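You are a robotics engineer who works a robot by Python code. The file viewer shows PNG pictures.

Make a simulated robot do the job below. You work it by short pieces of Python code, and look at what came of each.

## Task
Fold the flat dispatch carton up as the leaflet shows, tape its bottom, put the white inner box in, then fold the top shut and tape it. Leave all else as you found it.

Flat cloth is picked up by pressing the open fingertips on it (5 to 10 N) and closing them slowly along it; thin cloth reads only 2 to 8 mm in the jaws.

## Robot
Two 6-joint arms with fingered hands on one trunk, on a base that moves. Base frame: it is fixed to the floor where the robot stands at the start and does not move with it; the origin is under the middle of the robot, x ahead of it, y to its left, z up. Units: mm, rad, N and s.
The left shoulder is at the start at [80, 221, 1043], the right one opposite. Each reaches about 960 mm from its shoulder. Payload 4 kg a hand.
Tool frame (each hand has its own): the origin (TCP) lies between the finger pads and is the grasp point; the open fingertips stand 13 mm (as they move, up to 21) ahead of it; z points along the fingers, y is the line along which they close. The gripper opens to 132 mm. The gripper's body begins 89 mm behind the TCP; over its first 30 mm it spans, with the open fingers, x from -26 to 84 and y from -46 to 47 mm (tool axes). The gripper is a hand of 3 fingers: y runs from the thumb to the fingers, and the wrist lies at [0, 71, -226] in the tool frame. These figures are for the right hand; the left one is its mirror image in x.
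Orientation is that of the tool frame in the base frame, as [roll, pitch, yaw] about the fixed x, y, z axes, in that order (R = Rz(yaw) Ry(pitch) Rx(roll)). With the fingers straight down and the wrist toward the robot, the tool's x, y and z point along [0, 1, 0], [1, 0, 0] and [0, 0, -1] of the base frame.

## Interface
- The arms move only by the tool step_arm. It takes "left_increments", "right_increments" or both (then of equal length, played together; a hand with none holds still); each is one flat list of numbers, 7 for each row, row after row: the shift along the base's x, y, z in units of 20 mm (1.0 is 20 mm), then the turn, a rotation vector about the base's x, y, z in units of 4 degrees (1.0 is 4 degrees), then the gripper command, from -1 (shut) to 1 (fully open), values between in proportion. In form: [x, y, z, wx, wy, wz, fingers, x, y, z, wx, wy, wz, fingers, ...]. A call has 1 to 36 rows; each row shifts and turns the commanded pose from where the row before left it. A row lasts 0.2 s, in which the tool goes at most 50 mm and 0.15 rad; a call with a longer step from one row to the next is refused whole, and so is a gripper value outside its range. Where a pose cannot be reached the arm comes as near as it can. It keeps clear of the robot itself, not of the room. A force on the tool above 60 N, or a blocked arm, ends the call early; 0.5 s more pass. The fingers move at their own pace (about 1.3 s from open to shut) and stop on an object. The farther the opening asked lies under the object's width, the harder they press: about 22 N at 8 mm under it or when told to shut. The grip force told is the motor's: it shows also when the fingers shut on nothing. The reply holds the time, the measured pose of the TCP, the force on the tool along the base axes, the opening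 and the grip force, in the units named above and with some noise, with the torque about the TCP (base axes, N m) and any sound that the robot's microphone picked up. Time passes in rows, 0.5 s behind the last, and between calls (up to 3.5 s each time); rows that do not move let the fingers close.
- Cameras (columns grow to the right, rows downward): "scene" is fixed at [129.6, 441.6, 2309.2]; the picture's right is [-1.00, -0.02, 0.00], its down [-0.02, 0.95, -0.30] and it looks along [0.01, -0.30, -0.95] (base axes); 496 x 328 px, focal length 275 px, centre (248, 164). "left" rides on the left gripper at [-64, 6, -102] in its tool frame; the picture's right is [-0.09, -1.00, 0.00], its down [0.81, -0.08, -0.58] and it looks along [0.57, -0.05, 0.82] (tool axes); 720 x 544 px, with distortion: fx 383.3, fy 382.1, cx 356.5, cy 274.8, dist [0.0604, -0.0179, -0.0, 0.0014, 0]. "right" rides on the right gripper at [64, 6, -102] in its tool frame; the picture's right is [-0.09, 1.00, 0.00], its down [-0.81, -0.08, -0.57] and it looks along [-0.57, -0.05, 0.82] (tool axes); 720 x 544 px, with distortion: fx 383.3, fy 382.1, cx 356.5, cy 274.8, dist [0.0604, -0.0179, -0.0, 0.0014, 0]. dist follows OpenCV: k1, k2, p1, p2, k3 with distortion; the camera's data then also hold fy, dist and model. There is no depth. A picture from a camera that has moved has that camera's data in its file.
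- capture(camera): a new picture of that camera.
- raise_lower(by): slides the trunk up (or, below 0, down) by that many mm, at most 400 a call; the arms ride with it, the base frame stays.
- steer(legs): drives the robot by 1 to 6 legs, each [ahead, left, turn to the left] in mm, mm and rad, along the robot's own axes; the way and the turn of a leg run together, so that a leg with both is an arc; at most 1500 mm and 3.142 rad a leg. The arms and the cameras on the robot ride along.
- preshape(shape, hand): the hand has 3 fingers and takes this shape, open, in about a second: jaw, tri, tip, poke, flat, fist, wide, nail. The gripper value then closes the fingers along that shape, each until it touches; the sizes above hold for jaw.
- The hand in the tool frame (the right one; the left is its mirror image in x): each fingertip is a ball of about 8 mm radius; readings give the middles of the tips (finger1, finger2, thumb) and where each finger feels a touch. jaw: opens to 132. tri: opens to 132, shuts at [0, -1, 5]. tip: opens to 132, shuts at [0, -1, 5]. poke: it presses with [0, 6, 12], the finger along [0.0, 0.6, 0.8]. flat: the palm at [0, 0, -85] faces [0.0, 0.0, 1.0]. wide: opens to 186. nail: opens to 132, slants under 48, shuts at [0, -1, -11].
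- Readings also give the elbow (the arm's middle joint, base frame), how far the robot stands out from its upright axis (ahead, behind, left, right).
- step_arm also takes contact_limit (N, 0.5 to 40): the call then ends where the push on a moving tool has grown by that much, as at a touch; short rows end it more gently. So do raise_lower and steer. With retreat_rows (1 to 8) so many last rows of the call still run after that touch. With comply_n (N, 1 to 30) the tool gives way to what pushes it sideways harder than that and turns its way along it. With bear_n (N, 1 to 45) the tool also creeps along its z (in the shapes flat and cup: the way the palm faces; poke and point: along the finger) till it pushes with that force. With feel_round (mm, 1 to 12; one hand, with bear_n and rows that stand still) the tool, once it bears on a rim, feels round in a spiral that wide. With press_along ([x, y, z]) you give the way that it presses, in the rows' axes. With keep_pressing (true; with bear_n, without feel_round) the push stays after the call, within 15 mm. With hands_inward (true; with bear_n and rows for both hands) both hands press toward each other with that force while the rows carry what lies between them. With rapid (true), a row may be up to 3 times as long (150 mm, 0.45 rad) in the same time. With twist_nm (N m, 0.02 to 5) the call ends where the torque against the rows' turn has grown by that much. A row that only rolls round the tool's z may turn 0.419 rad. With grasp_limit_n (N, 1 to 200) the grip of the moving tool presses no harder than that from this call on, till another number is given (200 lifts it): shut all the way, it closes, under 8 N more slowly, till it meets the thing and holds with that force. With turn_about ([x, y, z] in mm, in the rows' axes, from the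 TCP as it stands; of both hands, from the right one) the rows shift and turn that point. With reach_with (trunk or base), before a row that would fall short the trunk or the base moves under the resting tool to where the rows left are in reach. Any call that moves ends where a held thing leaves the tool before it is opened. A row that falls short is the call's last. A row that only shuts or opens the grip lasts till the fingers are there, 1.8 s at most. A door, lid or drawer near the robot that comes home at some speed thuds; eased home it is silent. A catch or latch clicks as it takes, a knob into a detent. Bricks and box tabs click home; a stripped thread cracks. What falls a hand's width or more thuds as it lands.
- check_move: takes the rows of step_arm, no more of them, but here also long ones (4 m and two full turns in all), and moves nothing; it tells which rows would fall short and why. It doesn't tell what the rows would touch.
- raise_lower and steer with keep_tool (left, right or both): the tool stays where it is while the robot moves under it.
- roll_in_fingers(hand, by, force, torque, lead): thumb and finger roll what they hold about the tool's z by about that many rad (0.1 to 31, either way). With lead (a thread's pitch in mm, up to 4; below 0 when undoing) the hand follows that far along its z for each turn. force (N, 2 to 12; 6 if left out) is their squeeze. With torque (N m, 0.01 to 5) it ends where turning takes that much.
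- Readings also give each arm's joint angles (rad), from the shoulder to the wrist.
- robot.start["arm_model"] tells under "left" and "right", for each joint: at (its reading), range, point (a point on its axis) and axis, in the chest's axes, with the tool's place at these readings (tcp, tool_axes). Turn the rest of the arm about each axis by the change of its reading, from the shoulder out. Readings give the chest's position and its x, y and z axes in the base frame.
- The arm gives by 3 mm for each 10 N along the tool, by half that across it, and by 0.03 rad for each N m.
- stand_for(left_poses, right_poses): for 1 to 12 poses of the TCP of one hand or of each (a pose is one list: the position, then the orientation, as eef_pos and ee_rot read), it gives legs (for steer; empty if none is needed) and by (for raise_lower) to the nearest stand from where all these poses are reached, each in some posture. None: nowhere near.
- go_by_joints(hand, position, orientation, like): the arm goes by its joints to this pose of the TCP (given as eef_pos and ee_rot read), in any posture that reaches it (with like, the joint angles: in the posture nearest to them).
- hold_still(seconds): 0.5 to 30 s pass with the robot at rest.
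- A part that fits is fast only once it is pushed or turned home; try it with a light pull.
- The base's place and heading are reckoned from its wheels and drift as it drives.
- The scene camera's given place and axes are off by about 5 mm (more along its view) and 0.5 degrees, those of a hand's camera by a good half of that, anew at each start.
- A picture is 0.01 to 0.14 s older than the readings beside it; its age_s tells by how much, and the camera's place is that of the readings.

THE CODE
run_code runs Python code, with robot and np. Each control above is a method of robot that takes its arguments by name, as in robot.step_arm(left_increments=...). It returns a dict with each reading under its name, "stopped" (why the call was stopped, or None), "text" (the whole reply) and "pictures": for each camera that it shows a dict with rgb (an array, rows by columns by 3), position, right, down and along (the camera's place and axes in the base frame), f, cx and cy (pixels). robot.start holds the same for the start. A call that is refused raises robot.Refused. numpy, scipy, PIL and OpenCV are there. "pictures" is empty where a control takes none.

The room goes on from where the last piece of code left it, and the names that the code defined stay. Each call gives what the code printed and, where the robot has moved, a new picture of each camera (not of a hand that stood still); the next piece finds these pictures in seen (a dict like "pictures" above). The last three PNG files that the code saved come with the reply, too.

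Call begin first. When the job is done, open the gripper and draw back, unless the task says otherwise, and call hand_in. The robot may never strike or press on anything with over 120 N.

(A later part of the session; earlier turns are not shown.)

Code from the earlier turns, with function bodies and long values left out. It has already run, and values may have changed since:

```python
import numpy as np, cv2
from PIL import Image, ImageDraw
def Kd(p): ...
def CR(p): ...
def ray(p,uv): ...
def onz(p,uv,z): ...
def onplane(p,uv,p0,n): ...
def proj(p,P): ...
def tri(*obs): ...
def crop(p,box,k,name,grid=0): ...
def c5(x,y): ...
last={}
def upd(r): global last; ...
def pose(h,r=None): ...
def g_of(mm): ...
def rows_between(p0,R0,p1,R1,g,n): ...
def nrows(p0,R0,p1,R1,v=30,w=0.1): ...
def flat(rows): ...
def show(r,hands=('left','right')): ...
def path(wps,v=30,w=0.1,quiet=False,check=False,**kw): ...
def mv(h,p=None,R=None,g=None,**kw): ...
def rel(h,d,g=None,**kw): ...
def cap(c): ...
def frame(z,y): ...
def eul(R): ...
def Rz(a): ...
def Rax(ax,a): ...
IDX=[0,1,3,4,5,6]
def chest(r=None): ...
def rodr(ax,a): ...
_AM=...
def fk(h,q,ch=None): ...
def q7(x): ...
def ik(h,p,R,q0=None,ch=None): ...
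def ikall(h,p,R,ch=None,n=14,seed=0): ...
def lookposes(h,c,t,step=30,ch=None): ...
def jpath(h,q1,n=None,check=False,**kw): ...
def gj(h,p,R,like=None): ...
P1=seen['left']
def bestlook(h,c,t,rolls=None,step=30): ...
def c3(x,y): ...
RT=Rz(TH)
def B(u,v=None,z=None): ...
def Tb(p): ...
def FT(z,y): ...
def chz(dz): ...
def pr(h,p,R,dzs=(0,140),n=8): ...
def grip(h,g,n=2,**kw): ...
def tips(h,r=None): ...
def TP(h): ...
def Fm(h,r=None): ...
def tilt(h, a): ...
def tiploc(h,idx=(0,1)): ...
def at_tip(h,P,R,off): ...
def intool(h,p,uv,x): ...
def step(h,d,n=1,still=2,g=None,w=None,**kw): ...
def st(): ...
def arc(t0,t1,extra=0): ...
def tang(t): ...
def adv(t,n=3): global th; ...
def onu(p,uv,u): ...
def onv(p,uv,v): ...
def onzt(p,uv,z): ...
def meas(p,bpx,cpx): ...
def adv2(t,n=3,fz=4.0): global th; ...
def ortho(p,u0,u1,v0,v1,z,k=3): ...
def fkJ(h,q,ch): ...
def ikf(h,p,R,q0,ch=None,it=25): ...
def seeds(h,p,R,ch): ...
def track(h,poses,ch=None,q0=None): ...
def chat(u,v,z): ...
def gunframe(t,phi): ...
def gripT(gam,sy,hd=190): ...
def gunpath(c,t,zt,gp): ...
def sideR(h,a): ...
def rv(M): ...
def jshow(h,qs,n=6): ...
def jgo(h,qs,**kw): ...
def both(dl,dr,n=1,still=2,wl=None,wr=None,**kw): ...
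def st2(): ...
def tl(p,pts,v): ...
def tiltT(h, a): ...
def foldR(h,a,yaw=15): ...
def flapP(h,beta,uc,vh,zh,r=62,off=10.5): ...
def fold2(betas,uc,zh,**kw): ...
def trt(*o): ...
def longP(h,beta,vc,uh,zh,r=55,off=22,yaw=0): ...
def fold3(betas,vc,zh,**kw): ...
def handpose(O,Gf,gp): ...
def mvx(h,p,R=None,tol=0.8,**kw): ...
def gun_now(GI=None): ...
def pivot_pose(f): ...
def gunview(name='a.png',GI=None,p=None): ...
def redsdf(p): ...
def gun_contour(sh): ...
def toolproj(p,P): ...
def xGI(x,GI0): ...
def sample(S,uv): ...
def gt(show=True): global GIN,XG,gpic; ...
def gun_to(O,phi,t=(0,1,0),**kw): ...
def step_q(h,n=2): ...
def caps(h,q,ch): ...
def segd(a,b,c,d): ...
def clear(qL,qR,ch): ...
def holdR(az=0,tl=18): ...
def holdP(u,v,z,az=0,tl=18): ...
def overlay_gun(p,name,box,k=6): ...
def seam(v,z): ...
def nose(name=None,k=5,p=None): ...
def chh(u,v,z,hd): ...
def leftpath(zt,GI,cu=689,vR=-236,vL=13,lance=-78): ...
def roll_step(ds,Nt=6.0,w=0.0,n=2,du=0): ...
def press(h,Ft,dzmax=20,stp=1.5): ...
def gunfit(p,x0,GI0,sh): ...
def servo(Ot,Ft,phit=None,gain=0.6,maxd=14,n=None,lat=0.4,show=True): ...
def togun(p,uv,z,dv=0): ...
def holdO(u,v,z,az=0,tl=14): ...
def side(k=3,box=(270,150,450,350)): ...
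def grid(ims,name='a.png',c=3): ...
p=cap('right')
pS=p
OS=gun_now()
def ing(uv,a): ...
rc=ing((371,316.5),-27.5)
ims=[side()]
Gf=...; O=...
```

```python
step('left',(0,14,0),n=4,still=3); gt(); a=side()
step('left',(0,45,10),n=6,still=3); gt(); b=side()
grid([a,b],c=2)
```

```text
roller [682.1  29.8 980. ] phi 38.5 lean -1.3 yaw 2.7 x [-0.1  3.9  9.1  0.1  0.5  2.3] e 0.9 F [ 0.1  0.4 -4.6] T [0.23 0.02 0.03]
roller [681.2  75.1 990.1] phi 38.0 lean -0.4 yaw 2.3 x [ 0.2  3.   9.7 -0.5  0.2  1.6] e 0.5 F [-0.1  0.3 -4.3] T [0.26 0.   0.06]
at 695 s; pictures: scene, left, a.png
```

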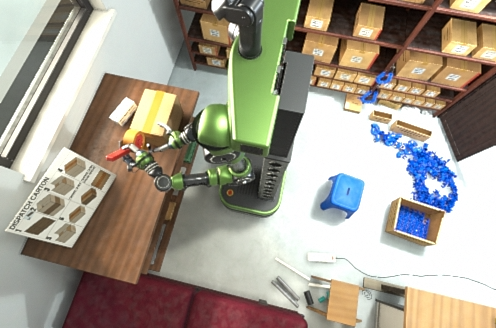

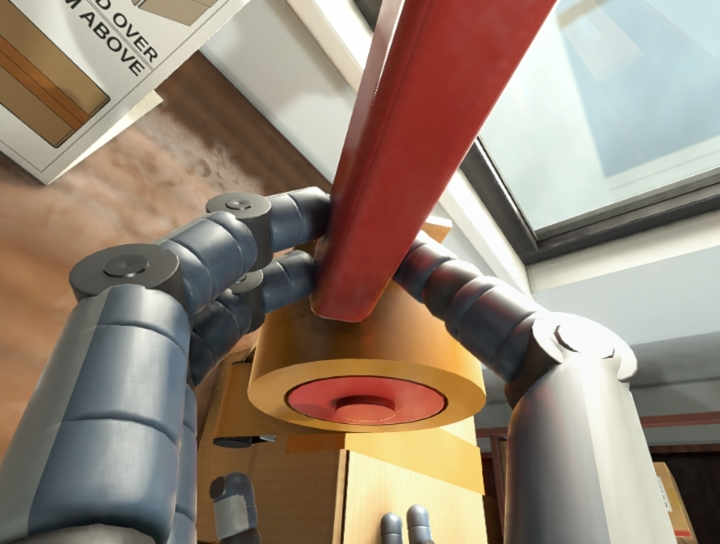

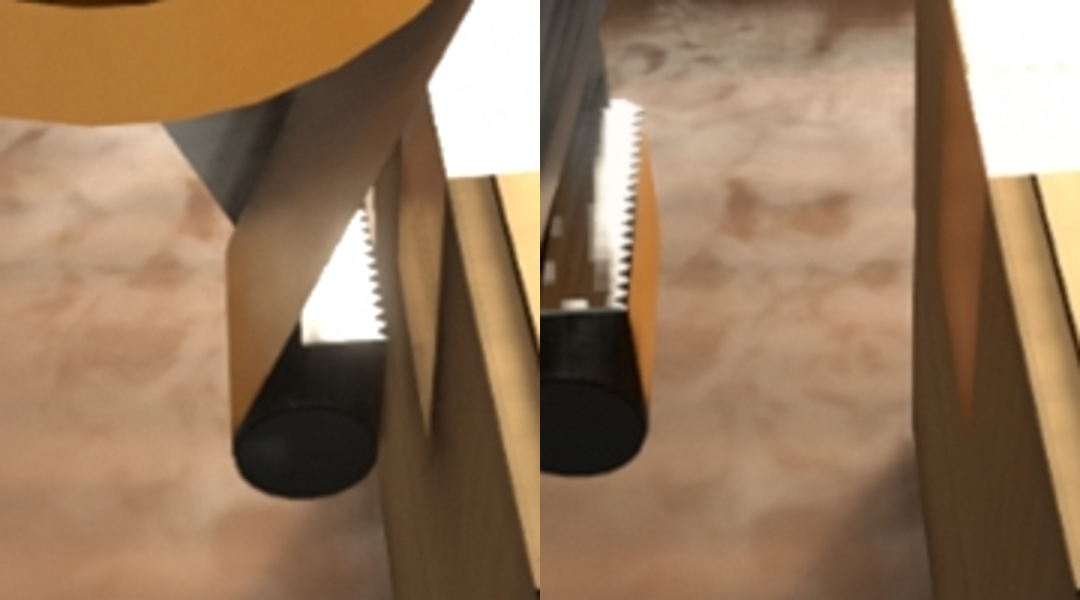

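```python
import inspect,glob,os
import types
out=[]
for k,v in list(globals().items()):
    if isinstance(v,types.FunctionType) and not k.startswith('_'):
        try: out.append(k+str(inspect.signature(v)).replace('\n','')[:110])
        except Exception as e: pass
print('; '.join(out))
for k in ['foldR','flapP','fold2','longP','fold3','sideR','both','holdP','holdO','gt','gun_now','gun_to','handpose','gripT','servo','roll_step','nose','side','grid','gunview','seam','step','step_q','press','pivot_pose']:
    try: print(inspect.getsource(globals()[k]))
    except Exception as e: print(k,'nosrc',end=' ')
```

```text
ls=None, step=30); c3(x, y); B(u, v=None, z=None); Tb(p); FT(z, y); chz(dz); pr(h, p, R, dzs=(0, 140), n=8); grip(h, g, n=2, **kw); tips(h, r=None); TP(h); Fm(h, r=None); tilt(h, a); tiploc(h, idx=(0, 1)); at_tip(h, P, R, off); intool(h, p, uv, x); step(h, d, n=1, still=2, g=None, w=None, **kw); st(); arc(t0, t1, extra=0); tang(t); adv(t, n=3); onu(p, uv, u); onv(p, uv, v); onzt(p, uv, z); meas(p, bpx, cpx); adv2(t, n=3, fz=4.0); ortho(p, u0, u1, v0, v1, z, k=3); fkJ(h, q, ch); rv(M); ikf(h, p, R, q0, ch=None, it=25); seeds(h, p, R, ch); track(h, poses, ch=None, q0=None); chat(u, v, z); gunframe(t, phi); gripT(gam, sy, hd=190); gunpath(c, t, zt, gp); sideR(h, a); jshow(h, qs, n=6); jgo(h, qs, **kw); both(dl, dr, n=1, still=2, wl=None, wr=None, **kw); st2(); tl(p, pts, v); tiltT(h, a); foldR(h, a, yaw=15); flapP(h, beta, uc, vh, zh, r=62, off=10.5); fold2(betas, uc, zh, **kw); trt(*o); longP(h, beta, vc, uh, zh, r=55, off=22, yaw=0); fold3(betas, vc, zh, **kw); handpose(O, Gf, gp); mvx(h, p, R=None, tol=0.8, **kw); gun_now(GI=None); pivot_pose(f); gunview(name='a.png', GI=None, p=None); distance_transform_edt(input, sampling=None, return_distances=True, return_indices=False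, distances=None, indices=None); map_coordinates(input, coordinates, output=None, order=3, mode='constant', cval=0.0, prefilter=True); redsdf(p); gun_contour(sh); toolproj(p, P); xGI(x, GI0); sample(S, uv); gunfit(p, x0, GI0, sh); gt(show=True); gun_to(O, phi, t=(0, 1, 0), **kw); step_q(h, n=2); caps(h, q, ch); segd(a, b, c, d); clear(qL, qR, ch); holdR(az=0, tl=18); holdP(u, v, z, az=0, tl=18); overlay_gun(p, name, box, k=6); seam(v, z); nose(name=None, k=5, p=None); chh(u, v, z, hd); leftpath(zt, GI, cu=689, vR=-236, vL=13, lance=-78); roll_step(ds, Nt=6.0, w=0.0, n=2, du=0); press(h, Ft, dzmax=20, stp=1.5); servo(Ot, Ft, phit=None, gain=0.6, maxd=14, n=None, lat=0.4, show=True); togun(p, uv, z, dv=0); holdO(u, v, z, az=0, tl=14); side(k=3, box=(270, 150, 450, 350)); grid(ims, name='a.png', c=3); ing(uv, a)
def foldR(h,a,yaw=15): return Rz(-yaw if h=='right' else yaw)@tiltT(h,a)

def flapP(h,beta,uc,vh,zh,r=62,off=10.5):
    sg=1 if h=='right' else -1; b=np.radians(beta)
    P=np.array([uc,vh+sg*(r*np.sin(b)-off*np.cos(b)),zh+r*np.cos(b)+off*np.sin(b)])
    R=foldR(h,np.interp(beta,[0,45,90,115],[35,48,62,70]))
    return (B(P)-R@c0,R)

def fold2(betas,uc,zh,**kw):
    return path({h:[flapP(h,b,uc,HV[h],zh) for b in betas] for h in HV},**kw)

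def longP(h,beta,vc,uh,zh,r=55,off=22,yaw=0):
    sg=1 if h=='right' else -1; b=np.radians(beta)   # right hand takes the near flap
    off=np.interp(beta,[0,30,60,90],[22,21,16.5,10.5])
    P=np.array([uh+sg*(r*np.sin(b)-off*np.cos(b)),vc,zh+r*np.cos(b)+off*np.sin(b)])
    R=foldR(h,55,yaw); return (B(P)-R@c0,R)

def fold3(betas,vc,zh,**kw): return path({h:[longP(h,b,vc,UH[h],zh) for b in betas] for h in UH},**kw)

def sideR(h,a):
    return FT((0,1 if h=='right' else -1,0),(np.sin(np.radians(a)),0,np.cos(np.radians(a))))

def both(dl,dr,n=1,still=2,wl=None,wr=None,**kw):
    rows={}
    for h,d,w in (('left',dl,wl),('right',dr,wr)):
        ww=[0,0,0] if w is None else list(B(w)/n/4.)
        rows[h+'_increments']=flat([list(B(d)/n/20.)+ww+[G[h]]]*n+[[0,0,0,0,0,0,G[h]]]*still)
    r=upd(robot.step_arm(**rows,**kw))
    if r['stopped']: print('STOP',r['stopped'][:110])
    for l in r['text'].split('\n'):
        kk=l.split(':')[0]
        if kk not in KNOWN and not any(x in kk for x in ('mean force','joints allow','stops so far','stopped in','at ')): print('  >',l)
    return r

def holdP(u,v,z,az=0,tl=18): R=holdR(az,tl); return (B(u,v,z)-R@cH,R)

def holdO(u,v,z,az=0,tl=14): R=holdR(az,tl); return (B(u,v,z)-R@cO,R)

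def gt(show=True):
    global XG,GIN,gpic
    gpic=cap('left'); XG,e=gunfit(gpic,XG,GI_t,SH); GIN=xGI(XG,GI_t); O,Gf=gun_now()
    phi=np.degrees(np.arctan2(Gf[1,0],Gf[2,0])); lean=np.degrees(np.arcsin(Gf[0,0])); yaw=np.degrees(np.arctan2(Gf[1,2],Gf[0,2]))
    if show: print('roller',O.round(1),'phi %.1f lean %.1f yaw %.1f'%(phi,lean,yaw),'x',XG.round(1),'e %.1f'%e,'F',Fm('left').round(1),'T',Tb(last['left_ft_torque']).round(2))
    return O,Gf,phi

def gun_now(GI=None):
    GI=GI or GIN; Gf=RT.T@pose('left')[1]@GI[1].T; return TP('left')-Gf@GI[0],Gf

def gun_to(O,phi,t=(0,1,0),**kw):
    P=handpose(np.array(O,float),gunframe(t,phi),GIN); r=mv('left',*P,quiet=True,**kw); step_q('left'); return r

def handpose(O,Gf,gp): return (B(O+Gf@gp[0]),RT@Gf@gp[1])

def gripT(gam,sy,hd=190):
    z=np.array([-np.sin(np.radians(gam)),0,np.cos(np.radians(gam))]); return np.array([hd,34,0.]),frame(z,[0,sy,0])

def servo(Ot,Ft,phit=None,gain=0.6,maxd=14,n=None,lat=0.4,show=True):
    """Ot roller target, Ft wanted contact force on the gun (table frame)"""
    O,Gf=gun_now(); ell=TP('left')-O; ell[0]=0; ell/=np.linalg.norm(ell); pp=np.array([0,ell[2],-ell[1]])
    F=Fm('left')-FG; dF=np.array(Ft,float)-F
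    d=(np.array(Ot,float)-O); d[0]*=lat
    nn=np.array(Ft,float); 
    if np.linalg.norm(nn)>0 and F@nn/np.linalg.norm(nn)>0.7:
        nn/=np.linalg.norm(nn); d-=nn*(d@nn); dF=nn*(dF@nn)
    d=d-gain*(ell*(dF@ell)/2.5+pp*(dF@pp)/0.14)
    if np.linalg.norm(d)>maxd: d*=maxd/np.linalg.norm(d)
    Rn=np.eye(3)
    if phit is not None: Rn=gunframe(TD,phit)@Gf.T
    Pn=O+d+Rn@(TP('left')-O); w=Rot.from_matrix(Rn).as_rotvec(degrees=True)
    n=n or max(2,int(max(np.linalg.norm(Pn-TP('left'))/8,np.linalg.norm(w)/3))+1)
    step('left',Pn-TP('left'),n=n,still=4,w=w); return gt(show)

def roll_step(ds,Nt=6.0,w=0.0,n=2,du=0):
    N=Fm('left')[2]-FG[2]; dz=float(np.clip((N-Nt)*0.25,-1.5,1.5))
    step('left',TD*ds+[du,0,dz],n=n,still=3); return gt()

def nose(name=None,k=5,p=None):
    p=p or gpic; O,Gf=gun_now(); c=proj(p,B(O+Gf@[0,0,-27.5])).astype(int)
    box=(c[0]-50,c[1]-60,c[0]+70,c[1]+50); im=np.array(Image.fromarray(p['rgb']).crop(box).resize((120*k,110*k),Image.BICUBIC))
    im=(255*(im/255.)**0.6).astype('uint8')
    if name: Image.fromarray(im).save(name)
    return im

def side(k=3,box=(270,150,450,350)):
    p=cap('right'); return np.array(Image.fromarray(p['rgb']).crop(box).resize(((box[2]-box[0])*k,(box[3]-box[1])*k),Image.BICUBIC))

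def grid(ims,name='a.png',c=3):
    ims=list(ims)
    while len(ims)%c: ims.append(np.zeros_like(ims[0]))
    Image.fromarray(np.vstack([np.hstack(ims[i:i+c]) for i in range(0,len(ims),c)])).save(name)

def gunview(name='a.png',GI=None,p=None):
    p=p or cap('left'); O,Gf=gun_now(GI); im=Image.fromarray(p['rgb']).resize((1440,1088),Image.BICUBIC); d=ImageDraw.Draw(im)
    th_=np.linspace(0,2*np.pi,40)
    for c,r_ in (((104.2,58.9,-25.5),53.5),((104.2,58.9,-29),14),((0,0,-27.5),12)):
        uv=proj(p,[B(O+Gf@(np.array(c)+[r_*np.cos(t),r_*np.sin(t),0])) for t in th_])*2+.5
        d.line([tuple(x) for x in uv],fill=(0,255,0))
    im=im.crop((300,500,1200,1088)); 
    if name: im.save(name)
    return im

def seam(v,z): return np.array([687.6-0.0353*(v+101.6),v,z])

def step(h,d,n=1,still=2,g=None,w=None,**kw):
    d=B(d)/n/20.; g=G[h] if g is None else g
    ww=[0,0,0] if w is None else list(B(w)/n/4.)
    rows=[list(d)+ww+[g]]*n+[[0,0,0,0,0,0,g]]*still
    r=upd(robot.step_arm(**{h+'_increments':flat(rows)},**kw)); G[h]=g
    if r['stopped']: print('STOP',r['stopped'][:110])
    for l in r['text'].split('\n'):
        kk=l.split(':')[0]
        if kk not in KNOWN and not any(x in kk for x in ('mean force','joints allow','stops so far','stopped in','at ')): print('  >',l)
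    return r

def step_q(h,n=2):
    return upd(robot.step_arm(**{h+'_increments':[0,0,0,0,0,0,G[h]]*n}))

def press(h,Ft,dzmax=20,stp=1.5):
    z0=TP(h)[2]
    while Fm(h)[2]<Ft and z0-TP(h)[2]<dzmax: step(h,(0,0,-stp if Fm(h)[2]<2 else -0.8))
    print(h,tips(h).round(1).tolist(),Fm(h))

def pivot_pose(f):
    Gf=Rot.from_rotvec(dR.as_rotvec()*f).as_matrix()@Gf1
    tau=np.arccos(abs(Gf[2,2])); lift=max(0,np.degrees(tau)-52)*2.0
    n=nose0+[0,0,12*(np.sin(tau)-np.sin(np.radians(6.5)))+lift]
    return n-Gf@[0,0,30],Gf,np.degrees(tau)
at 695 s; pictures: none, as the robot has not moved
```

```python
print(last['text'])
step('right',(0,0,25),n=3); st()
for c in ('scene','left','right'):
    Image.fromarray(cap(c)['rgb']).save(c+'.png')
```

```text
time: 694.6
left_eef_pos: [696.2, 19.3, 1156.0]
left_ee_rot: [-1.912, 0.669, -2.232]
left_wrist_force: [-0.8, 0.8, -3.7]
left_mean force: [-0.07, 0.33, -4.27]
left_ft_torque: [0.26, -0.05, 0.06]
left_opening: 19.2
left_finger_force: 21.5
left_shape: jaw
left_fingertips: [[-11.9, 14.4, 6.0], [12.1, 18.4, 4.6], [-0.1, -17.4, 2.3]]
left_touch: [[-10.7, 9.1, 4.7], [12.6, 12.7, 5.1], [-1.1, -10.5, 2.5]]
left_joint angles: [0.417, -0.267, 0.0, 2.086, 1.756, -1.07, 1.005]
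left_elbow: [172.3, 87.4, 1117.4]
right_eef_pos: [608.7, -99.9, 1044.3]
right_ee_rot: [3.06, -1.334, -0.125]
right_wrist_force: [-0.3, -1.6, 7.1]
right_mean force: [-0.32, -1.96, 7.16]
right_ft_torque: [-0.58, 0.11, -0.04]
right_opening: 131.5
right_finger_force: 0.1
right_shape: jaw
right_fingertips: [[12.4, 74.1, 5.7], [-12.6, 73.3, 4.8], [-0.1, -75.2, 4.3]]
right_touch: [-, [-17.0, 75.6, 8.7], -]
right_joint angles: [-0.934, -0.183, 0.0, 1.827, -0.716, -0.353, 2.438]
right_elbow: [124.4, -355.1, 1111.5]
left joints allow a turn about the tool's z of: [4.712, -1.047]
trunk travel left (down, up): [-739.0, 101.0]
robot x, y, heading: [112.7, -98.6, -0.196]
stands out: [570.0, 290.0, 391.0, 321.0]
chest position: [113.0, -101.3, 1486.7]
chest axes: [[0.981, -0.1938, -0.0008], [0.1938, 0.981, -0.0002], [0.0009, 0.0001, 1.0]]
stops so far: 1
R [ 623.798    4.533 1066.798] [-0.337 -0.396  0.18 ] 131.6 | L [ 682.292  170.17  1142.324] [ 0.955 -0.027 -4.25 ]
at 696 s; pictures: scene, right, scene.png, left.png, right.png
```

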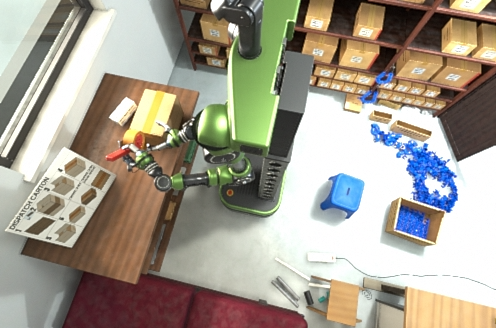

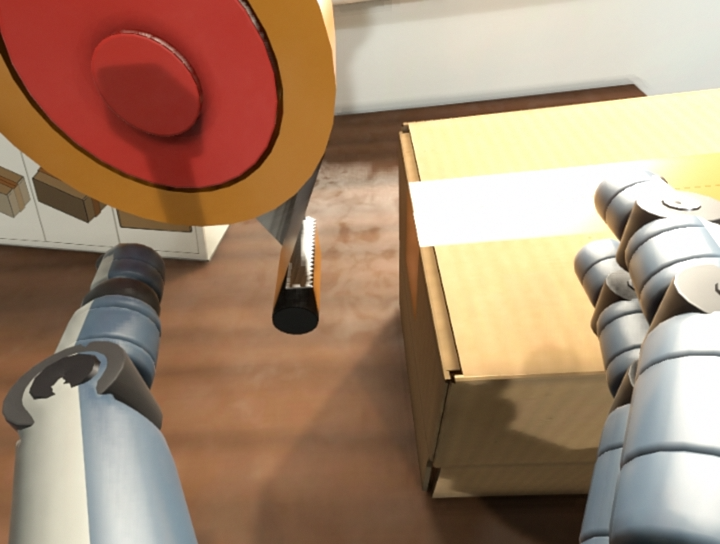

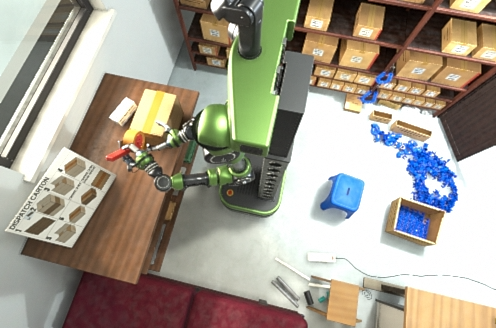

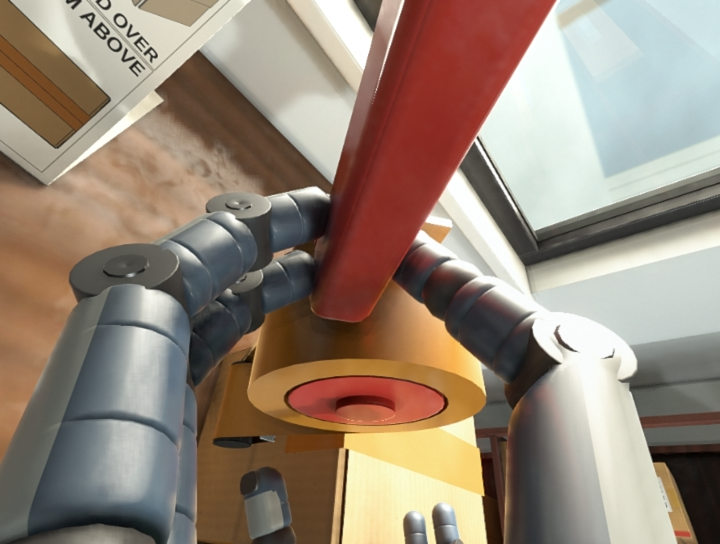

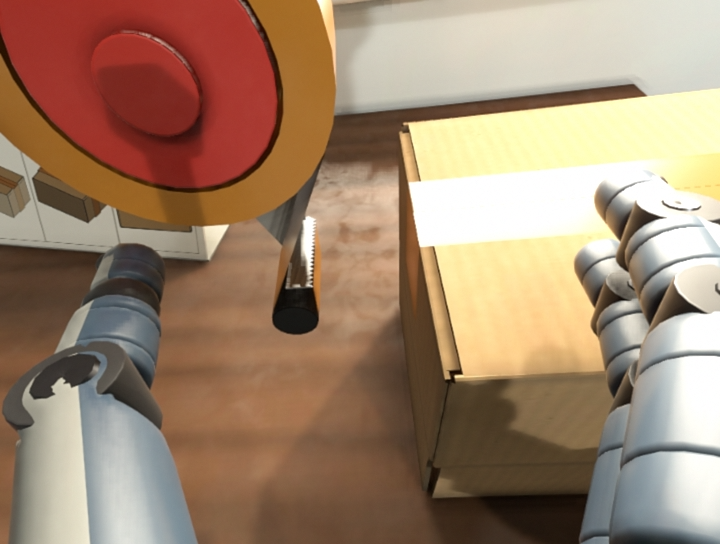

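```python
p0,R0=pose('right'); print(Tb(p0),RT.T@R0)
for dz,tl_,az in ((0,14,0),(30,25,20),(30,30,35),(60,30,30)):
    W=[]
    for f in np.linspace(0,1,9):
        R=holdR(az*f,14+(tl_-14)*min(1,2*f)); W.append((B(np.array([624,4.5,1067])+f*np.array([-20,-330,dz])),R))
    m,Q=track('right',W,q0=last['right_joint angles']); print(dz,tl_,az,round(m,2)); print(Q[:,IDX].round(2))
```

```text
[ 618.921   28.297 1067.8  ] [[ 0.237  0.001  0.971]
 [ 0.002 -1.     0.   ]
 [ 0.971  0.002 -0.237]]
0 14 0 0.19
[[-0.86 -0.22  1.92 -0.46 -0.36  2.2 ]
 [-0.77 -0.3   1.99 -0.22 -0.31  1.95]
 [-0.66 -0.38  2.05  0.17 -0.29  1.56]
 [-0.51 -0.45  2.1   0.64 -0.32  1.08]
 [-0.33 -0.51  2.13  0.99 -0.44  0.71]
 [-0.12 -0.54  2.15  1.19 -0.62  0.49]
 [ 0.11 -0.55  2.15  1.29 -0.84  0.38]
 [ 0.33 -0.53  2.14  1.33 -1.06  0.31]
 [ 0.53 -0.49  2.12  1.35 -1.26  0.28]]
30 25 20 0.18
[[-0.86 -0.22  1.92 -0.46 -0.36  2.2 ]
 [-0.73 -0.31  2.04  0.06 -0.38  1.7 ]
 [-0.56 -0.38  2.13  0.51 -0.5   1.28]
 [-0.36 -0.43  2.2   0.79 -0.7   1.02]
 [-0.13 -0.44  2.25  0.95 -0.96  0.87]
 [ 0.1  -0.44  2.26  1.09 -1.19  0.73]
 [ 0.31 -0.4   2.25  1.18 -1.43  0.64]
 [ 0.5  -0.34  2.21  1.25 -1.64  0.59]
 [ 0.65 -0.25  2.16  1.3  -1.83  0.57]]
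30 30 35 -0.1
[[-0.86 -0.22  1.92 -0.46 -0.36  2.2 ]
 [-0.7  -0.31  2.05  0.22 -0.42  1.56]
 [-0.49 -0.37  2.15  0.66 -0.63  1.15]
 [-0.26 -0.39  2.22  0.88 -0.92  0.96]
 [-0.03 -0.37  2.26  1.   -1.24  0.88]
 [ 0.19 -0.33  2.24  1.12 -1.49  0.76]
 [ 0.37 -0.27  2.2   1.21 -1.73  0.69]
 [ 0.52 -0.18  2.14  1.28 -1.93  0.64]
 [ 0.64 -0.08  2.05  1.34 -2.11  0.6 ]]
60 30 30 -0.05
[[-0.86 -0.22  1.92 -0.46 -0.36  2.2 ]
 [-0.71 -0.31  2.06  0.17 -0.43  1.61]
 [-0.51 -0.37  2.17  0.58 -0.62  1.23]
 [-0.29 -0.39  2.25  0.81 -0.9   1.04]
 [-0.06 -0.37  2.3   0.95 -1.2   0.96]
 [ 0.16 -0.35  2.31  1.08 -1.44  0.84]
 [ 0.35 -0.28  2.28  1.19 -1.68  0.78]
 [ 0.51 -0.2   2.23  1.28 -1.88  0.74]
 [ 0.64 -0.1   2.16  1.36 -2.05  0.73]]
at 696 s; pictures: none, as the robot has not moved
```

```python
W=[]
for f in np.linspace(0,1,13)[1:]:
    R=holdR(12*f,14+8*min(1,2*f)); W.append((B(np.array([619,28,1068])+f*np.array([-10,-365,15])),R))
r=path({'right':W},v=25); print(last['right_joint angles'])
p=cap('right'); Image.fromarray(p['rgb']).save('a.png')
```

```text
right pos [ 549.1 -364.  1079.9] rot [-3.134 -1.187 -0.058] F [0.4, -0.1, 0.8] open 131.6 gf 0.1
  > right hand out of reach, approached as far as the arm can: row 19 (row 19: the arm would meet the robot's body; short by 15.0 mm and 0.017 rad)
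  > right joints allow a turn about the tool's z of: [0.0, -4.363]
  > stops so far: 1
[0.257, -0.466, 0.0, 2.231, 1.183, -1.225, 0.581]
at 700 s; pictures: scene, right, a.png
```

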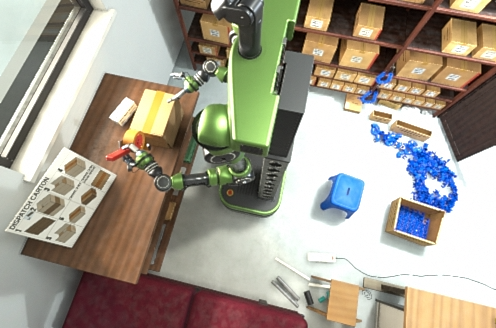

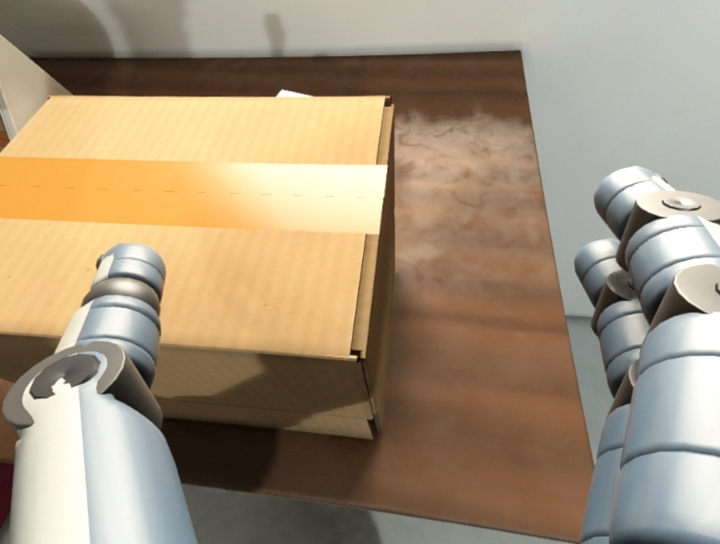

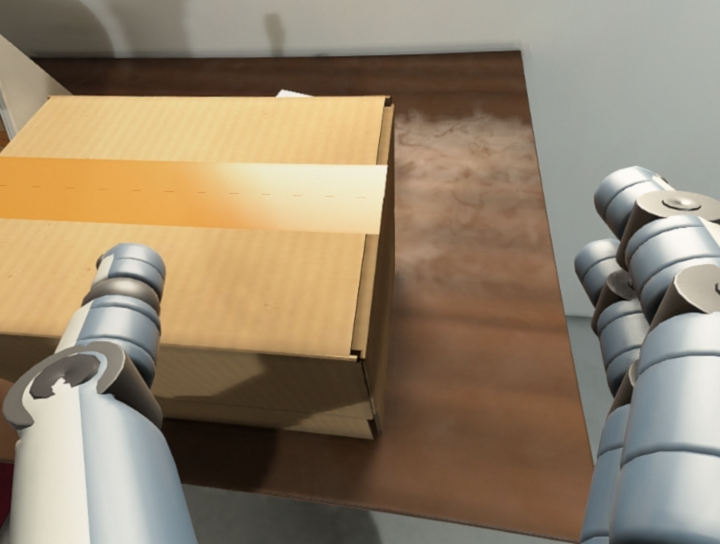

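```python
print(TP('right'))
W=[]
p0=TP('right')
for f in np.linspace(0,1,5)[1:]:
    W.append((B(p0+f*np.array([50,-110,0])),holdR(10+8*f,22)))
path({'right':W},v=25,check=True)
r=path({'right':W},v=25); print(last['right_joint angles'])
p=cap('right'); crop(p,(120,100,480,480),3,'a.png')
```

```text
[ 611.506 -245.087 1079.9  ]
right hand would fall short: row 1, 2, 3, 4, 5, 6, 7, 8 (row 1: the arm would meet the robot's body; short by 14.0 mm and 0.035 rad; another posture of the arm reaches the last pose; with reach_with the robot looks for a place from which the rows are in reach)
right fingertips at the last pose, as now bent (base frame): [[592.0, -553.0, 1088.0], [583.0, -554.0, 1066.0], [570.0, -406.0, 1078.0]]
right pos [ 548.8 -364.9 1079.2] rot [-3.131 -1.184 -0.061] F [0.0, 0.0, 1.2] open 131.6 gf 0.1
  > right hand out of reach, approached as far as the arm can: row 1 (row 1: the arm would meet the robot's body; short by 13.0 mm and 0.035 rad)
  > right joints allow a turn about the tool's z of: [0.0, -4.363]
  > stops so far: 1
[0.258, -0.464, 0.0, 2.231, 1.182, -1.227, 0.585]
at 700 s; pictures: scene, a.png
```

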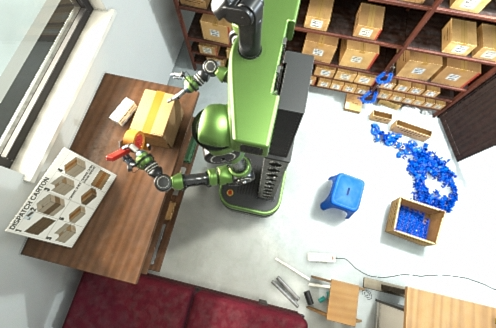

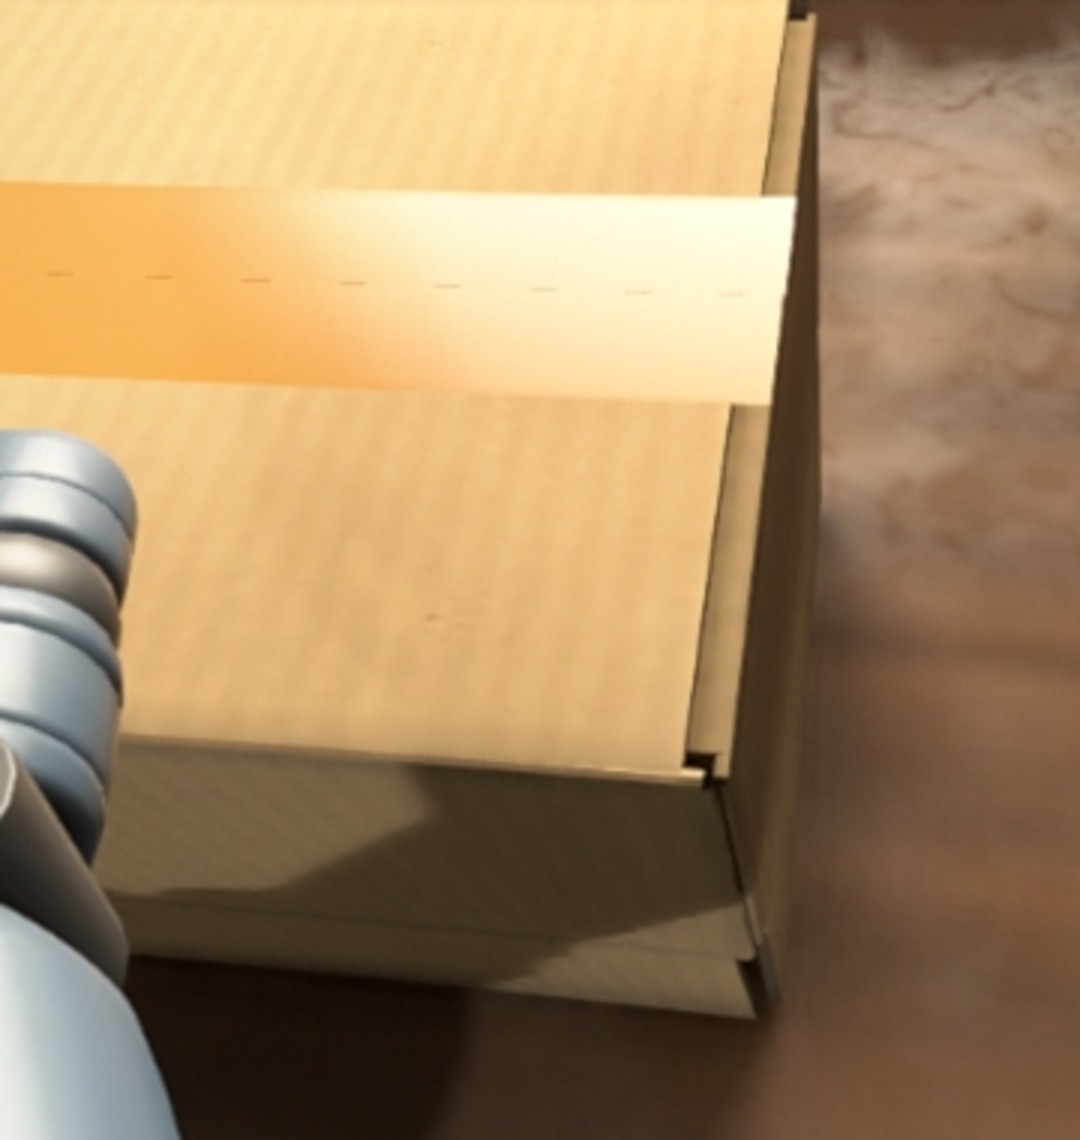

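```python
p0=TP('right')
r=mv('right',B(p0+[70,0,15]),holdR(5,22)); 
r=mv('right',B(p0+[70,-90,15]),holdR(8,22)); print(last['right_joint angles'],TP('right'))
p=cap('right'); im=p['rgb']; Image.fromarray((255*(im/255.)**0.6).astype('uint8')).resize((1080,816),Image.BICUBIC).save('a.png')
```

```text
right pos [ 617.7 -379.7 1092.2] rot [-3.134 -1.187 -0.121] F [0.6, -0.4, 0.6] open 131.6 gf 0.0
  > right joints allow a turn about the tool's z of: [1.222, -4.538]
  > stops so far: 1
right pos [ 600.6 -466.  1095.4] rot [ 3.129 -1.191 -0.053] F [0.0, -0.7, -0.4] open 131.6 gf 0.1
  > right joints allow a turn about the tool's z of: [1.92, -3.84]
  > stops so far: 1
[0.478, -0.192, 0.0, 2.072, 1.222, -1.454, 0.609] [ 682.62  -334.524 1095.4  ]
at 704 s; pictures: scene, right, a.png
```

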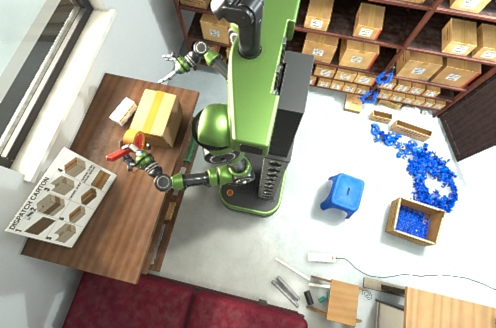

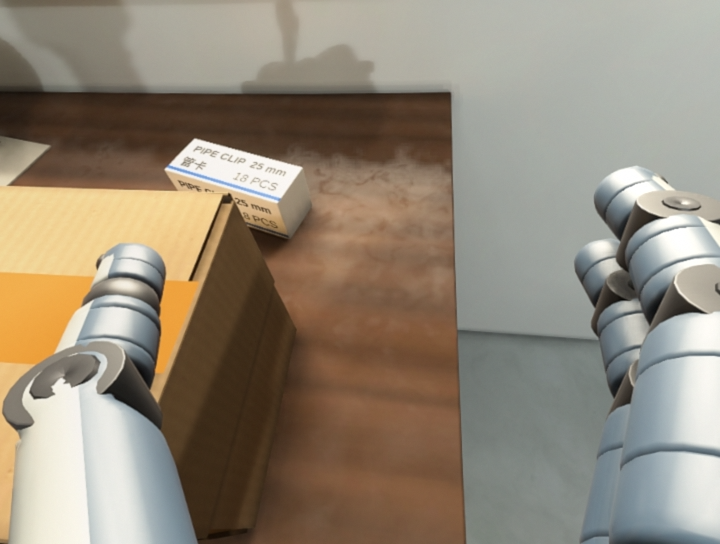

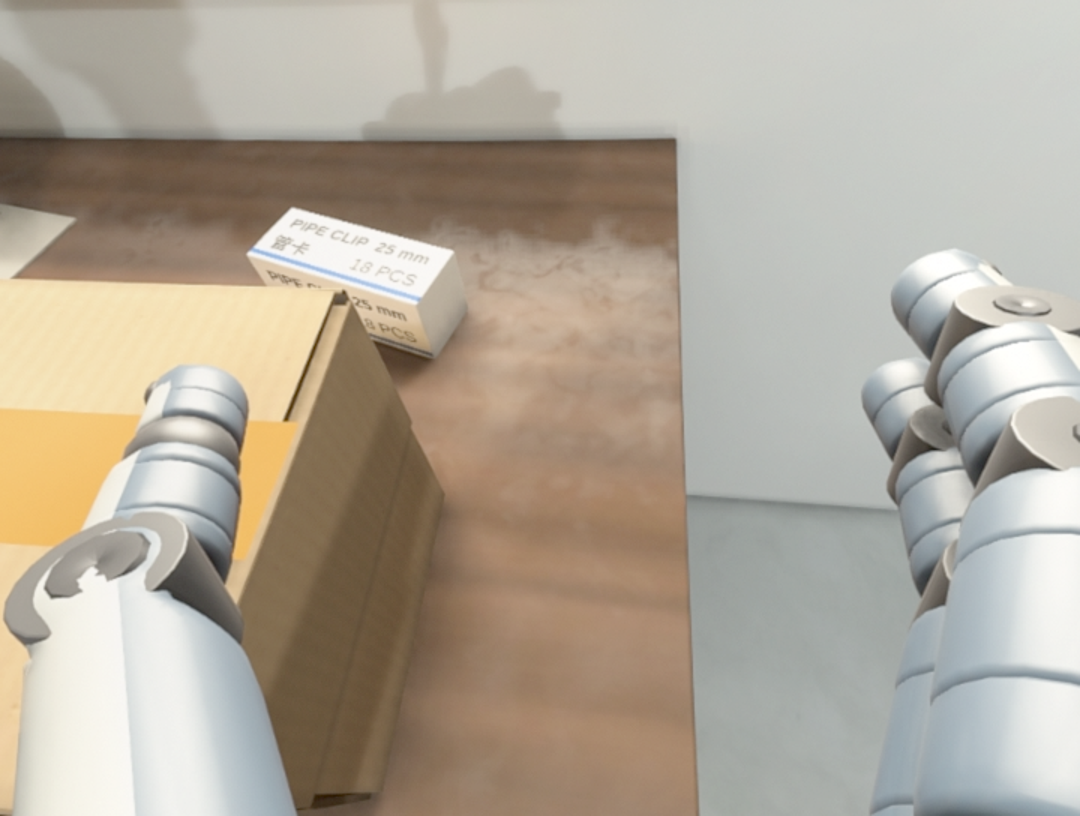

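```python
print([(f,os.path.getsize(f)) for f in glob.glob('*.png')])
pics={k:v for k,v in globals().items() if isinstance(v,dict) and 'rgb' in v}
for k,v in pics.items(): print(k,Tb(np.array(v['position'])).round(0),Tb(np.array(v['along'])).round(2))
```

```text
[('a.png', 700905), ('c.png', 469266), ('scene.png', 261913), ('left.png', 477283), ('b.png', 236248), ('right.png', 431516)]
sc [  37.  459. 2309.] [ 0.07 -0.3  -0.95]
p [ 613. -349. 1191.] [ 0.53  0.13 -0.84]
_c [ 275. -125. 1199.] [ 0.06 -0.57 -0.82]
P1 [ 678.  466. 1291.] [ 0.67 -0.12 -0.73]
V1 [ 639.  313. 1200.] [ 0.19  0.01 -0.98]
V2 [ 699.  175. 1202.] [ 0.1   0.12 -0.99]
V3 [ 564.  249. 1152.] [ 0.43  0.02 -0.9 ]
V4 [ 478.  364. 1230.] [ 0.43  0.02 -0.9 ]
W1 [ 640. -131. 1278.] [ 0.22  0.07 -0.97]
W2 [ 627. -277. 1130.] [ 0.41  0.41 -0.82]
V5 [ 669.  187. 1272.] [ 0.43 -0.06 -0.9 ]
W3 [ 693. -472. 1229.] [ 0.48  0.32 -0.82]
W4 [ 461. -499.  926.] [ 0.41  0.88 -0.23]
pl [ 705.  124. 1265.] [-0.41 -0.69 -0.6 ]
pr_ [ 666. -417. 1075.] [ 0.57  0.54 -0.61]
V6 [ 646.  270. 1100.] [ 0.57 -0.54 -0.62]
pa [ 743. -229. 1105.] [-0.46  0.48 -0.75]
H1 [ 711.  479. 1072.] [ 0.04 -0.8  -0.6 ]
H2 [ 711.  549. 1073.] [ 0.04 -0.8  -0.59]
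GP0 [712. 482. 950.] [ 0.04 -0.8  -0.6 ]
g1 [712. 482. 972.] [ 0.03 -0.8  -0.6 ]
g2 [712. 482. 972.] [ 0.03 -0.8  -0.6 ]
g3 [ 578.  353. 1175.] [ 0.51 -0.54 -0.67]
pp [ 578.  353. 1175.] [ 0.51 -0.54 -0.67]
gpic [ 604.  235. 1218.] [ 0.57 -0.63 -0.53]
pS [ 533.   23. 1130.] [ 0.66  0.04 -0.75]
at 704 s; pictures: none, as the robot has not moved
```

```python
crop(P1,(0,0,720,544),2,'a.png')
```

```text
at 704 s; pictures: a.png
```

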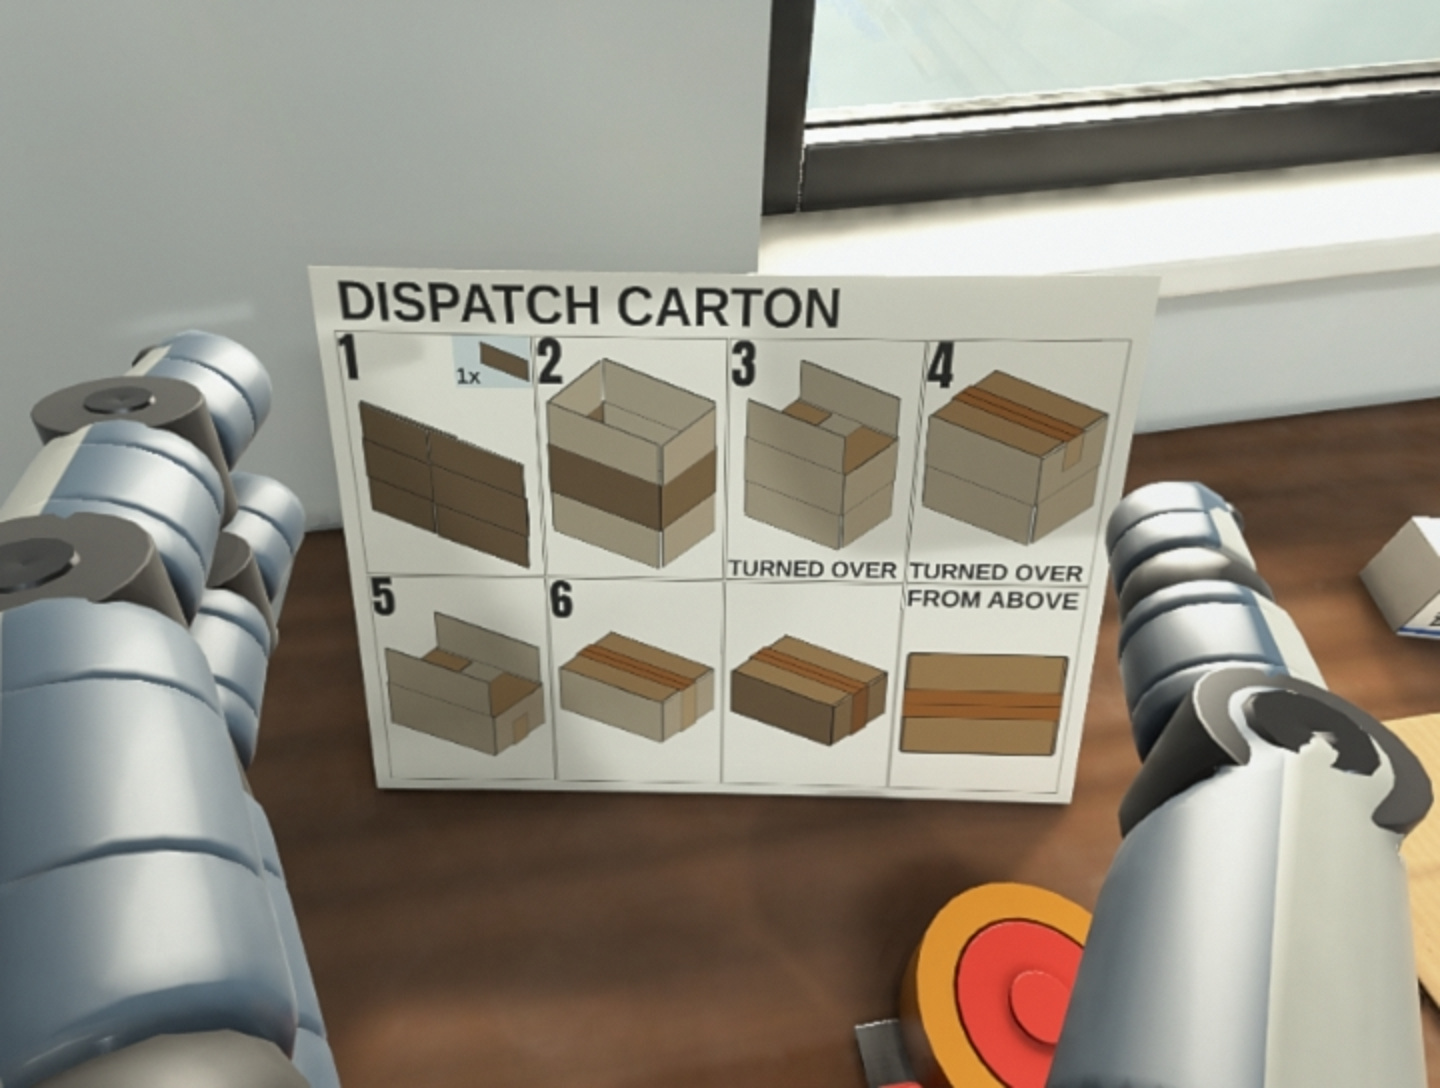

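```python
print(_AM['right']['rg'].T)
for tl_ in (0,):
  for cz in (1486,1586):
    ch=chat(134,-76,cz)
    for a0,a1 in ((0,180),(0,-180),(180,0),(-180,0)):
        W=[(B(688,-118,1005),FT((0,0,-1),(np.cos(np.radians(a)),np.sin(np.radians(a)),0))) for a in np.linspace(a0,a1,7)]
        for q in seeds('right',*W[0],ch):
            m,Q=track('right',W,ch,q); print(cz,a0,a1,round(m,2),Q[0][IDX].round(2),Q[-1][IDX].round(2))
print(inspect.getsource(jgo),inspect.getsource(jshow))
```

```text
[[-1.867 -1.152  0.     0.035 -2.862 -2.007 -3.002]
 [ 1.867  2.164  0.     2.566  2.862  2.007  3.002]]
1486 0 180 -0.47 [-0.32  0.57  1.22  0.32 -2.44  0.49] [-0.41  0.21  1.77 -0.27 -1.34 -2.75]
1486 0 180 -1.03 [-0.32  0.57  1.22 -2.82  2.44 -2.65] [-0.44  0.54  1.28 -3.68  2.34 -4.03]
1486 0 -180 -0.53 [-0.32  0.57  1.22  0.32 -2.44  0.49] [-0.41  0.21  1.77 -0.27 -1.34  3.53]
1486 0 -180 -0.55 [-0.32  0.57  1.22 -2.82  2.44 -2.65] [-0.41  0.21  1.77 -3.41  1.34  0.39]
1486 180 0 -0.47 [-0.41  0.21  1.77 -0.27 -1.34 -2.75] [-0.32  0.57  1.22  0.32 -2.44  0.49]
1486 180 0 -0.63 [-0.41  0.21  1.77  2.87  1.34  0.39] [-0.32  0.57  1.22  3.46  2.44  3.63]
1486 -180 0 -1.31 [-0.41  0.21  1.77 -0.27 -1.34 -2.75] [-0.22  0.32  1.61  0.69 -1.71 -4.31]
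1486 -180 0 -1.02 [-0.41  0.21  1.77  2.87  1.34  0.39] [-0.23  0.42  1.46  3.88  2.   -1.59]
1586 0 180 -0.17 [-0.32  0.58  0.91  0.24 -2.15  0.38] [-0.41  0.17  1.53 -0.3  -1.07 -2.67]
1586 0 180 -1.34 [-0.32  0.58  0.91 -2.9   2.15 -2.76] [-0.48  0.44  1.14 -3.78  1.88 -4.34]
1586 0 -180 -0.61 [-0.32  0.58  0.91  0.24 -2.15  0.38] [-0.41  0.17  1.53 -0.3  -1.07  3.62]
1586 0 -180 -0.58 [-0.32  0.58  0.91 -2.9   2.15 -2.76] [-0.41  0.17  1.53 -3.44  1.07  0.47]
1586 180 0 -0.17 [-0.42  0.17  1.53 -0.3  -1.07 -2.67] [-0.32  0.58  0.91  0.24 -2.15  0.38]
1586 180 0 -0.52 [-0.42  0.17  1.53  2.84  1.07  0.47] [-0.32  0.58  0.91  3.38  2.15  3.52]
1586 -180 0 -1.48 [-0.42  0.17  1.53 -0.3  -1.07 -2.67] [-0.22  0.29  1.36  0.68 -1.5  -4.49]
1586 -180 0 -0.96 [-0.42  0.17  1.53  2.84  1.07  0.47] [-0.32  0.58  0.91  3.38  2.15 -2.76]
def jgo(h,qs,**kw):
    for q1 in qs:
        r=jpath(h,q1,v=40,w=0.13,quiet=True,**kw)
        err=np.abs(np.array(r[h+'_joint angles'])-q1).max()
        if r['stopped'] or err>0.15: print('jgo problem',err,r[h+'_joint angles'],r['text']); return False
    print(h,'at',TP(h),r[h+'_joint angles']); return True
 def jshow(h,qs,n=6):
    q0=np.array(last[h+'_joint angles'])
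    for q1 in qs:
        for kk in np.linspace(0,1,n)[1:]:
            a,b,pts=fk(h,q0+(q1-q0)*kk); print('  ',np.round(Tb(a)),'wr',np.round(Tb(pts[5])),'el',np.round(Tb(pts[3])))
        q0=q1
at 704 s; pictures: none, as the robot has not moved
```

```python
def yawW(c,z,a0,a1,tau,sig=0,n=9):
    W=[]
    for a in np.linspace(a0,a1,n):
        R=RT@Rz(a)@Rax((1,0,0),tau)@Rax((0,1,0),sig)@frame((0,0,-1),(1,0,0))
        W.append((B(c[0],c[1],z),R))
    return W
res=[]
for bu in (134,200):
 for cz in (1486,1586):
  ch=chat(bu,-76,cz)
  for tau in (-30,-20,-10,0,10,20,30):
    for a0,a1 in ((178,0),(-182,0),(-2,180),(-2,-180)):
        W=yawW((688,-118),1000,a0,a1,tau)
        m,Q=track('right',W,ch); res.append((round(m,2),bu,cz,tau,a0,a1,Q))
res.sort(key=lambda x:-x[0])
for r_ in res[:14]: print(r_[:6],r_[6][0][IDX].round(2),r_[6][-1][IDX].round(2))
```

```text
(-0.12, 134, 1586, 20, 178, 0) [-0.56  0.28  1.33 -0.67 -1.21 -2.56] [-0.18  0.52  0.96  0.45 -2.11  0.16]
(-0.13, 134, 1586, -20, 178, 0) [-0.25  0.09  1.57  0.09 -0.9  -2.75] [-0.44  0.76  0.54  0.04 -2.06  0.57]
(-0.13, 134, 1586, -20, -2, 180) [-0.43  0.77  0.52  0.06 -2.05  0.6 ] [-0.25  0.1   1.57  0.13 -0.91 -2.81]
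(-0.13, 134, 1586, 20, -2, 180) [-0.18  0.51  0.98  0.48 -2.11  0.2 ] [-0.56  0.27  1.34 -0.65 -1.19 -2.59]
(-0.15, 134, 1586, -10, 178, 0) [-0.34  0.12  1.56 -0.13 -0.98 -2.67] [-0.38  0.65  0.77  0.14 -2.12  0.47]
(-0.15, 134, 1586, -10, -2, 180) [-0.37  0.65  0.77  0.16 -2.12  0.51] [-0.33  0.13  1.56 -0.1  -0.98 -2.72]
(-0.15, 134, 1586, 10, 178, 0) [-0.5   0.22  1.44 -0.5  -1.14 -2.58] [-0.25  0.54  0.95  0.35 -2.13  0.27]
(-0.15, 134, 1586, 10, -2, 180) [-0.25  0.54  0.96  0.37 -2.12  0.31] [-0.49  0.21  1.45 -0.48 -1.12 -2.62]
(-0.16, 134, 1586, 0, 178, 0) [-0.42  0.17  1.52 -0.33 -1.07 -2.62] [-0.32  0.58  0.89  0.24 -2.14  0.38]
(-0.16, 134, 1586, 0, -2, 180) [-0.31  0.58  0.89  0.26 -2.13  0.41] [-0.42  0.17  1.52 -0.3  -1.05 -2.66]
(-0.22, 134, 1586, -20, -2, -180) [-0.43  0.77  0.52 -3.08  2.05 -2.54] [-0.25  0.1   1.57 -3.02  0.91  0.34]
(-0.24, 134, 1586, -20, -182, 0) [-0.25  0.09  1.57 -3.05  0.9   0.39] [-0.44  0.76  0.54 -3.1   2.07 -2.57]
(-0.24, 200, 1586, -30, -2, -180) [-0.54  0.57  0.82 -3.11  2.24 -2.37] [-0.19 -0.1   1.73 -2.8   0.85  0.27]
(-0.26, 200, 1586, -20, -182, 0) [-0.3  -0.08  1.76 -3.09  0.92  0.45] [-0.49  0.48  1.03 -3.05  2.27 -2.49]
at 704 s; pictures: none, as the robot has not moved
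```

```python
O,Gf,phi=gt()
gun_to(O+[0,130,0],25); gt()
r=upd(robot.raise_lower(by=98)); show(r); print(r['chest position'])
r=upd(robot.preshape(shape='wide',hand='right')); print(r['right_fingertips'],r['right_opening'])
for tau in (-15,-20,-25):
  for uu in (688,700,712):
    W=yawW((uu,-118),1000,178,0,tau)
    q=seeds('right',*W[0],chest()); q=[x for x in q if x[5]<0][0]
    for P in W: q,e,m=ikf('right',*P,q)
    print(tau,uu,q[IDX].round(2),round(e,1))
```

```text
roller [684.5  71.2 988.8] phi 38.6 lean -1.2 yaw 2.7 x [0.1 3.8 9.  2.3 0.2 1.3] e 0.6 F [ 0.   0.8 -4.3] T [ 0.27  0.07 -0.01]
roller [680.9 203.6 988.2] phi 24.3 lean 2.1 yaw -1.5 x [-0.4  1.5  9.4  2.8 -1.1 -1. ] e 0.3 F [-0.2 -0.3 -4.3] T [ 0.23  0.04 -0.01]
left pos [ 716.8  105.  1269.6] rot [-2.082  0.882 -2.4  ] F [-0.3, -0.4, -3.6] open 20.1 gf 22.0
right pos [ 600.  -465.9 1191.6] rot [ 3.129 -1.189 -0.053] F [0.3, 0.5, -1.0] open 131.6 gf 0.0
  > stops so far: 1
[115.0, -101.2, 1583.6]
[[11.7, 102.2, -11.8], [-12.1, 102.0, -12.1], [-0.4, -102.8, -14.2]] 185.7
-15 688 [-0.4   0.68  0.7   0.09 -2.12  0.52] 0.0
-15 700 [-0.39  0.75  0.58  0.08 -2.07  0.51] 0.0
-15 712 [-0.38  0.85  0.38  0.07 -1.97  0.49] 0.0
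-20 688 [-0.43  0.74  0.58  0.04 -2.09  0.57] 0.0
-20 700 [-0.42  0.84  0.38  0.03 -1.99  0.56] 0.0
-20 712 [-0.41  1.05 -0.03  0.02 -1.77  0.54] 6.4
-25 688 [-0.45  0.85  0.34 -0.   -1.99  0.62] 0.1
-25 700 [-0.45  0.9   0.26 -0.01 -1.96  0.62] 16.6
-25 712 [-0.44  0.67  0.74 -0.02 -2.21  0.6 ] 17.3
at 708 s; pictures: scene, right, left
```

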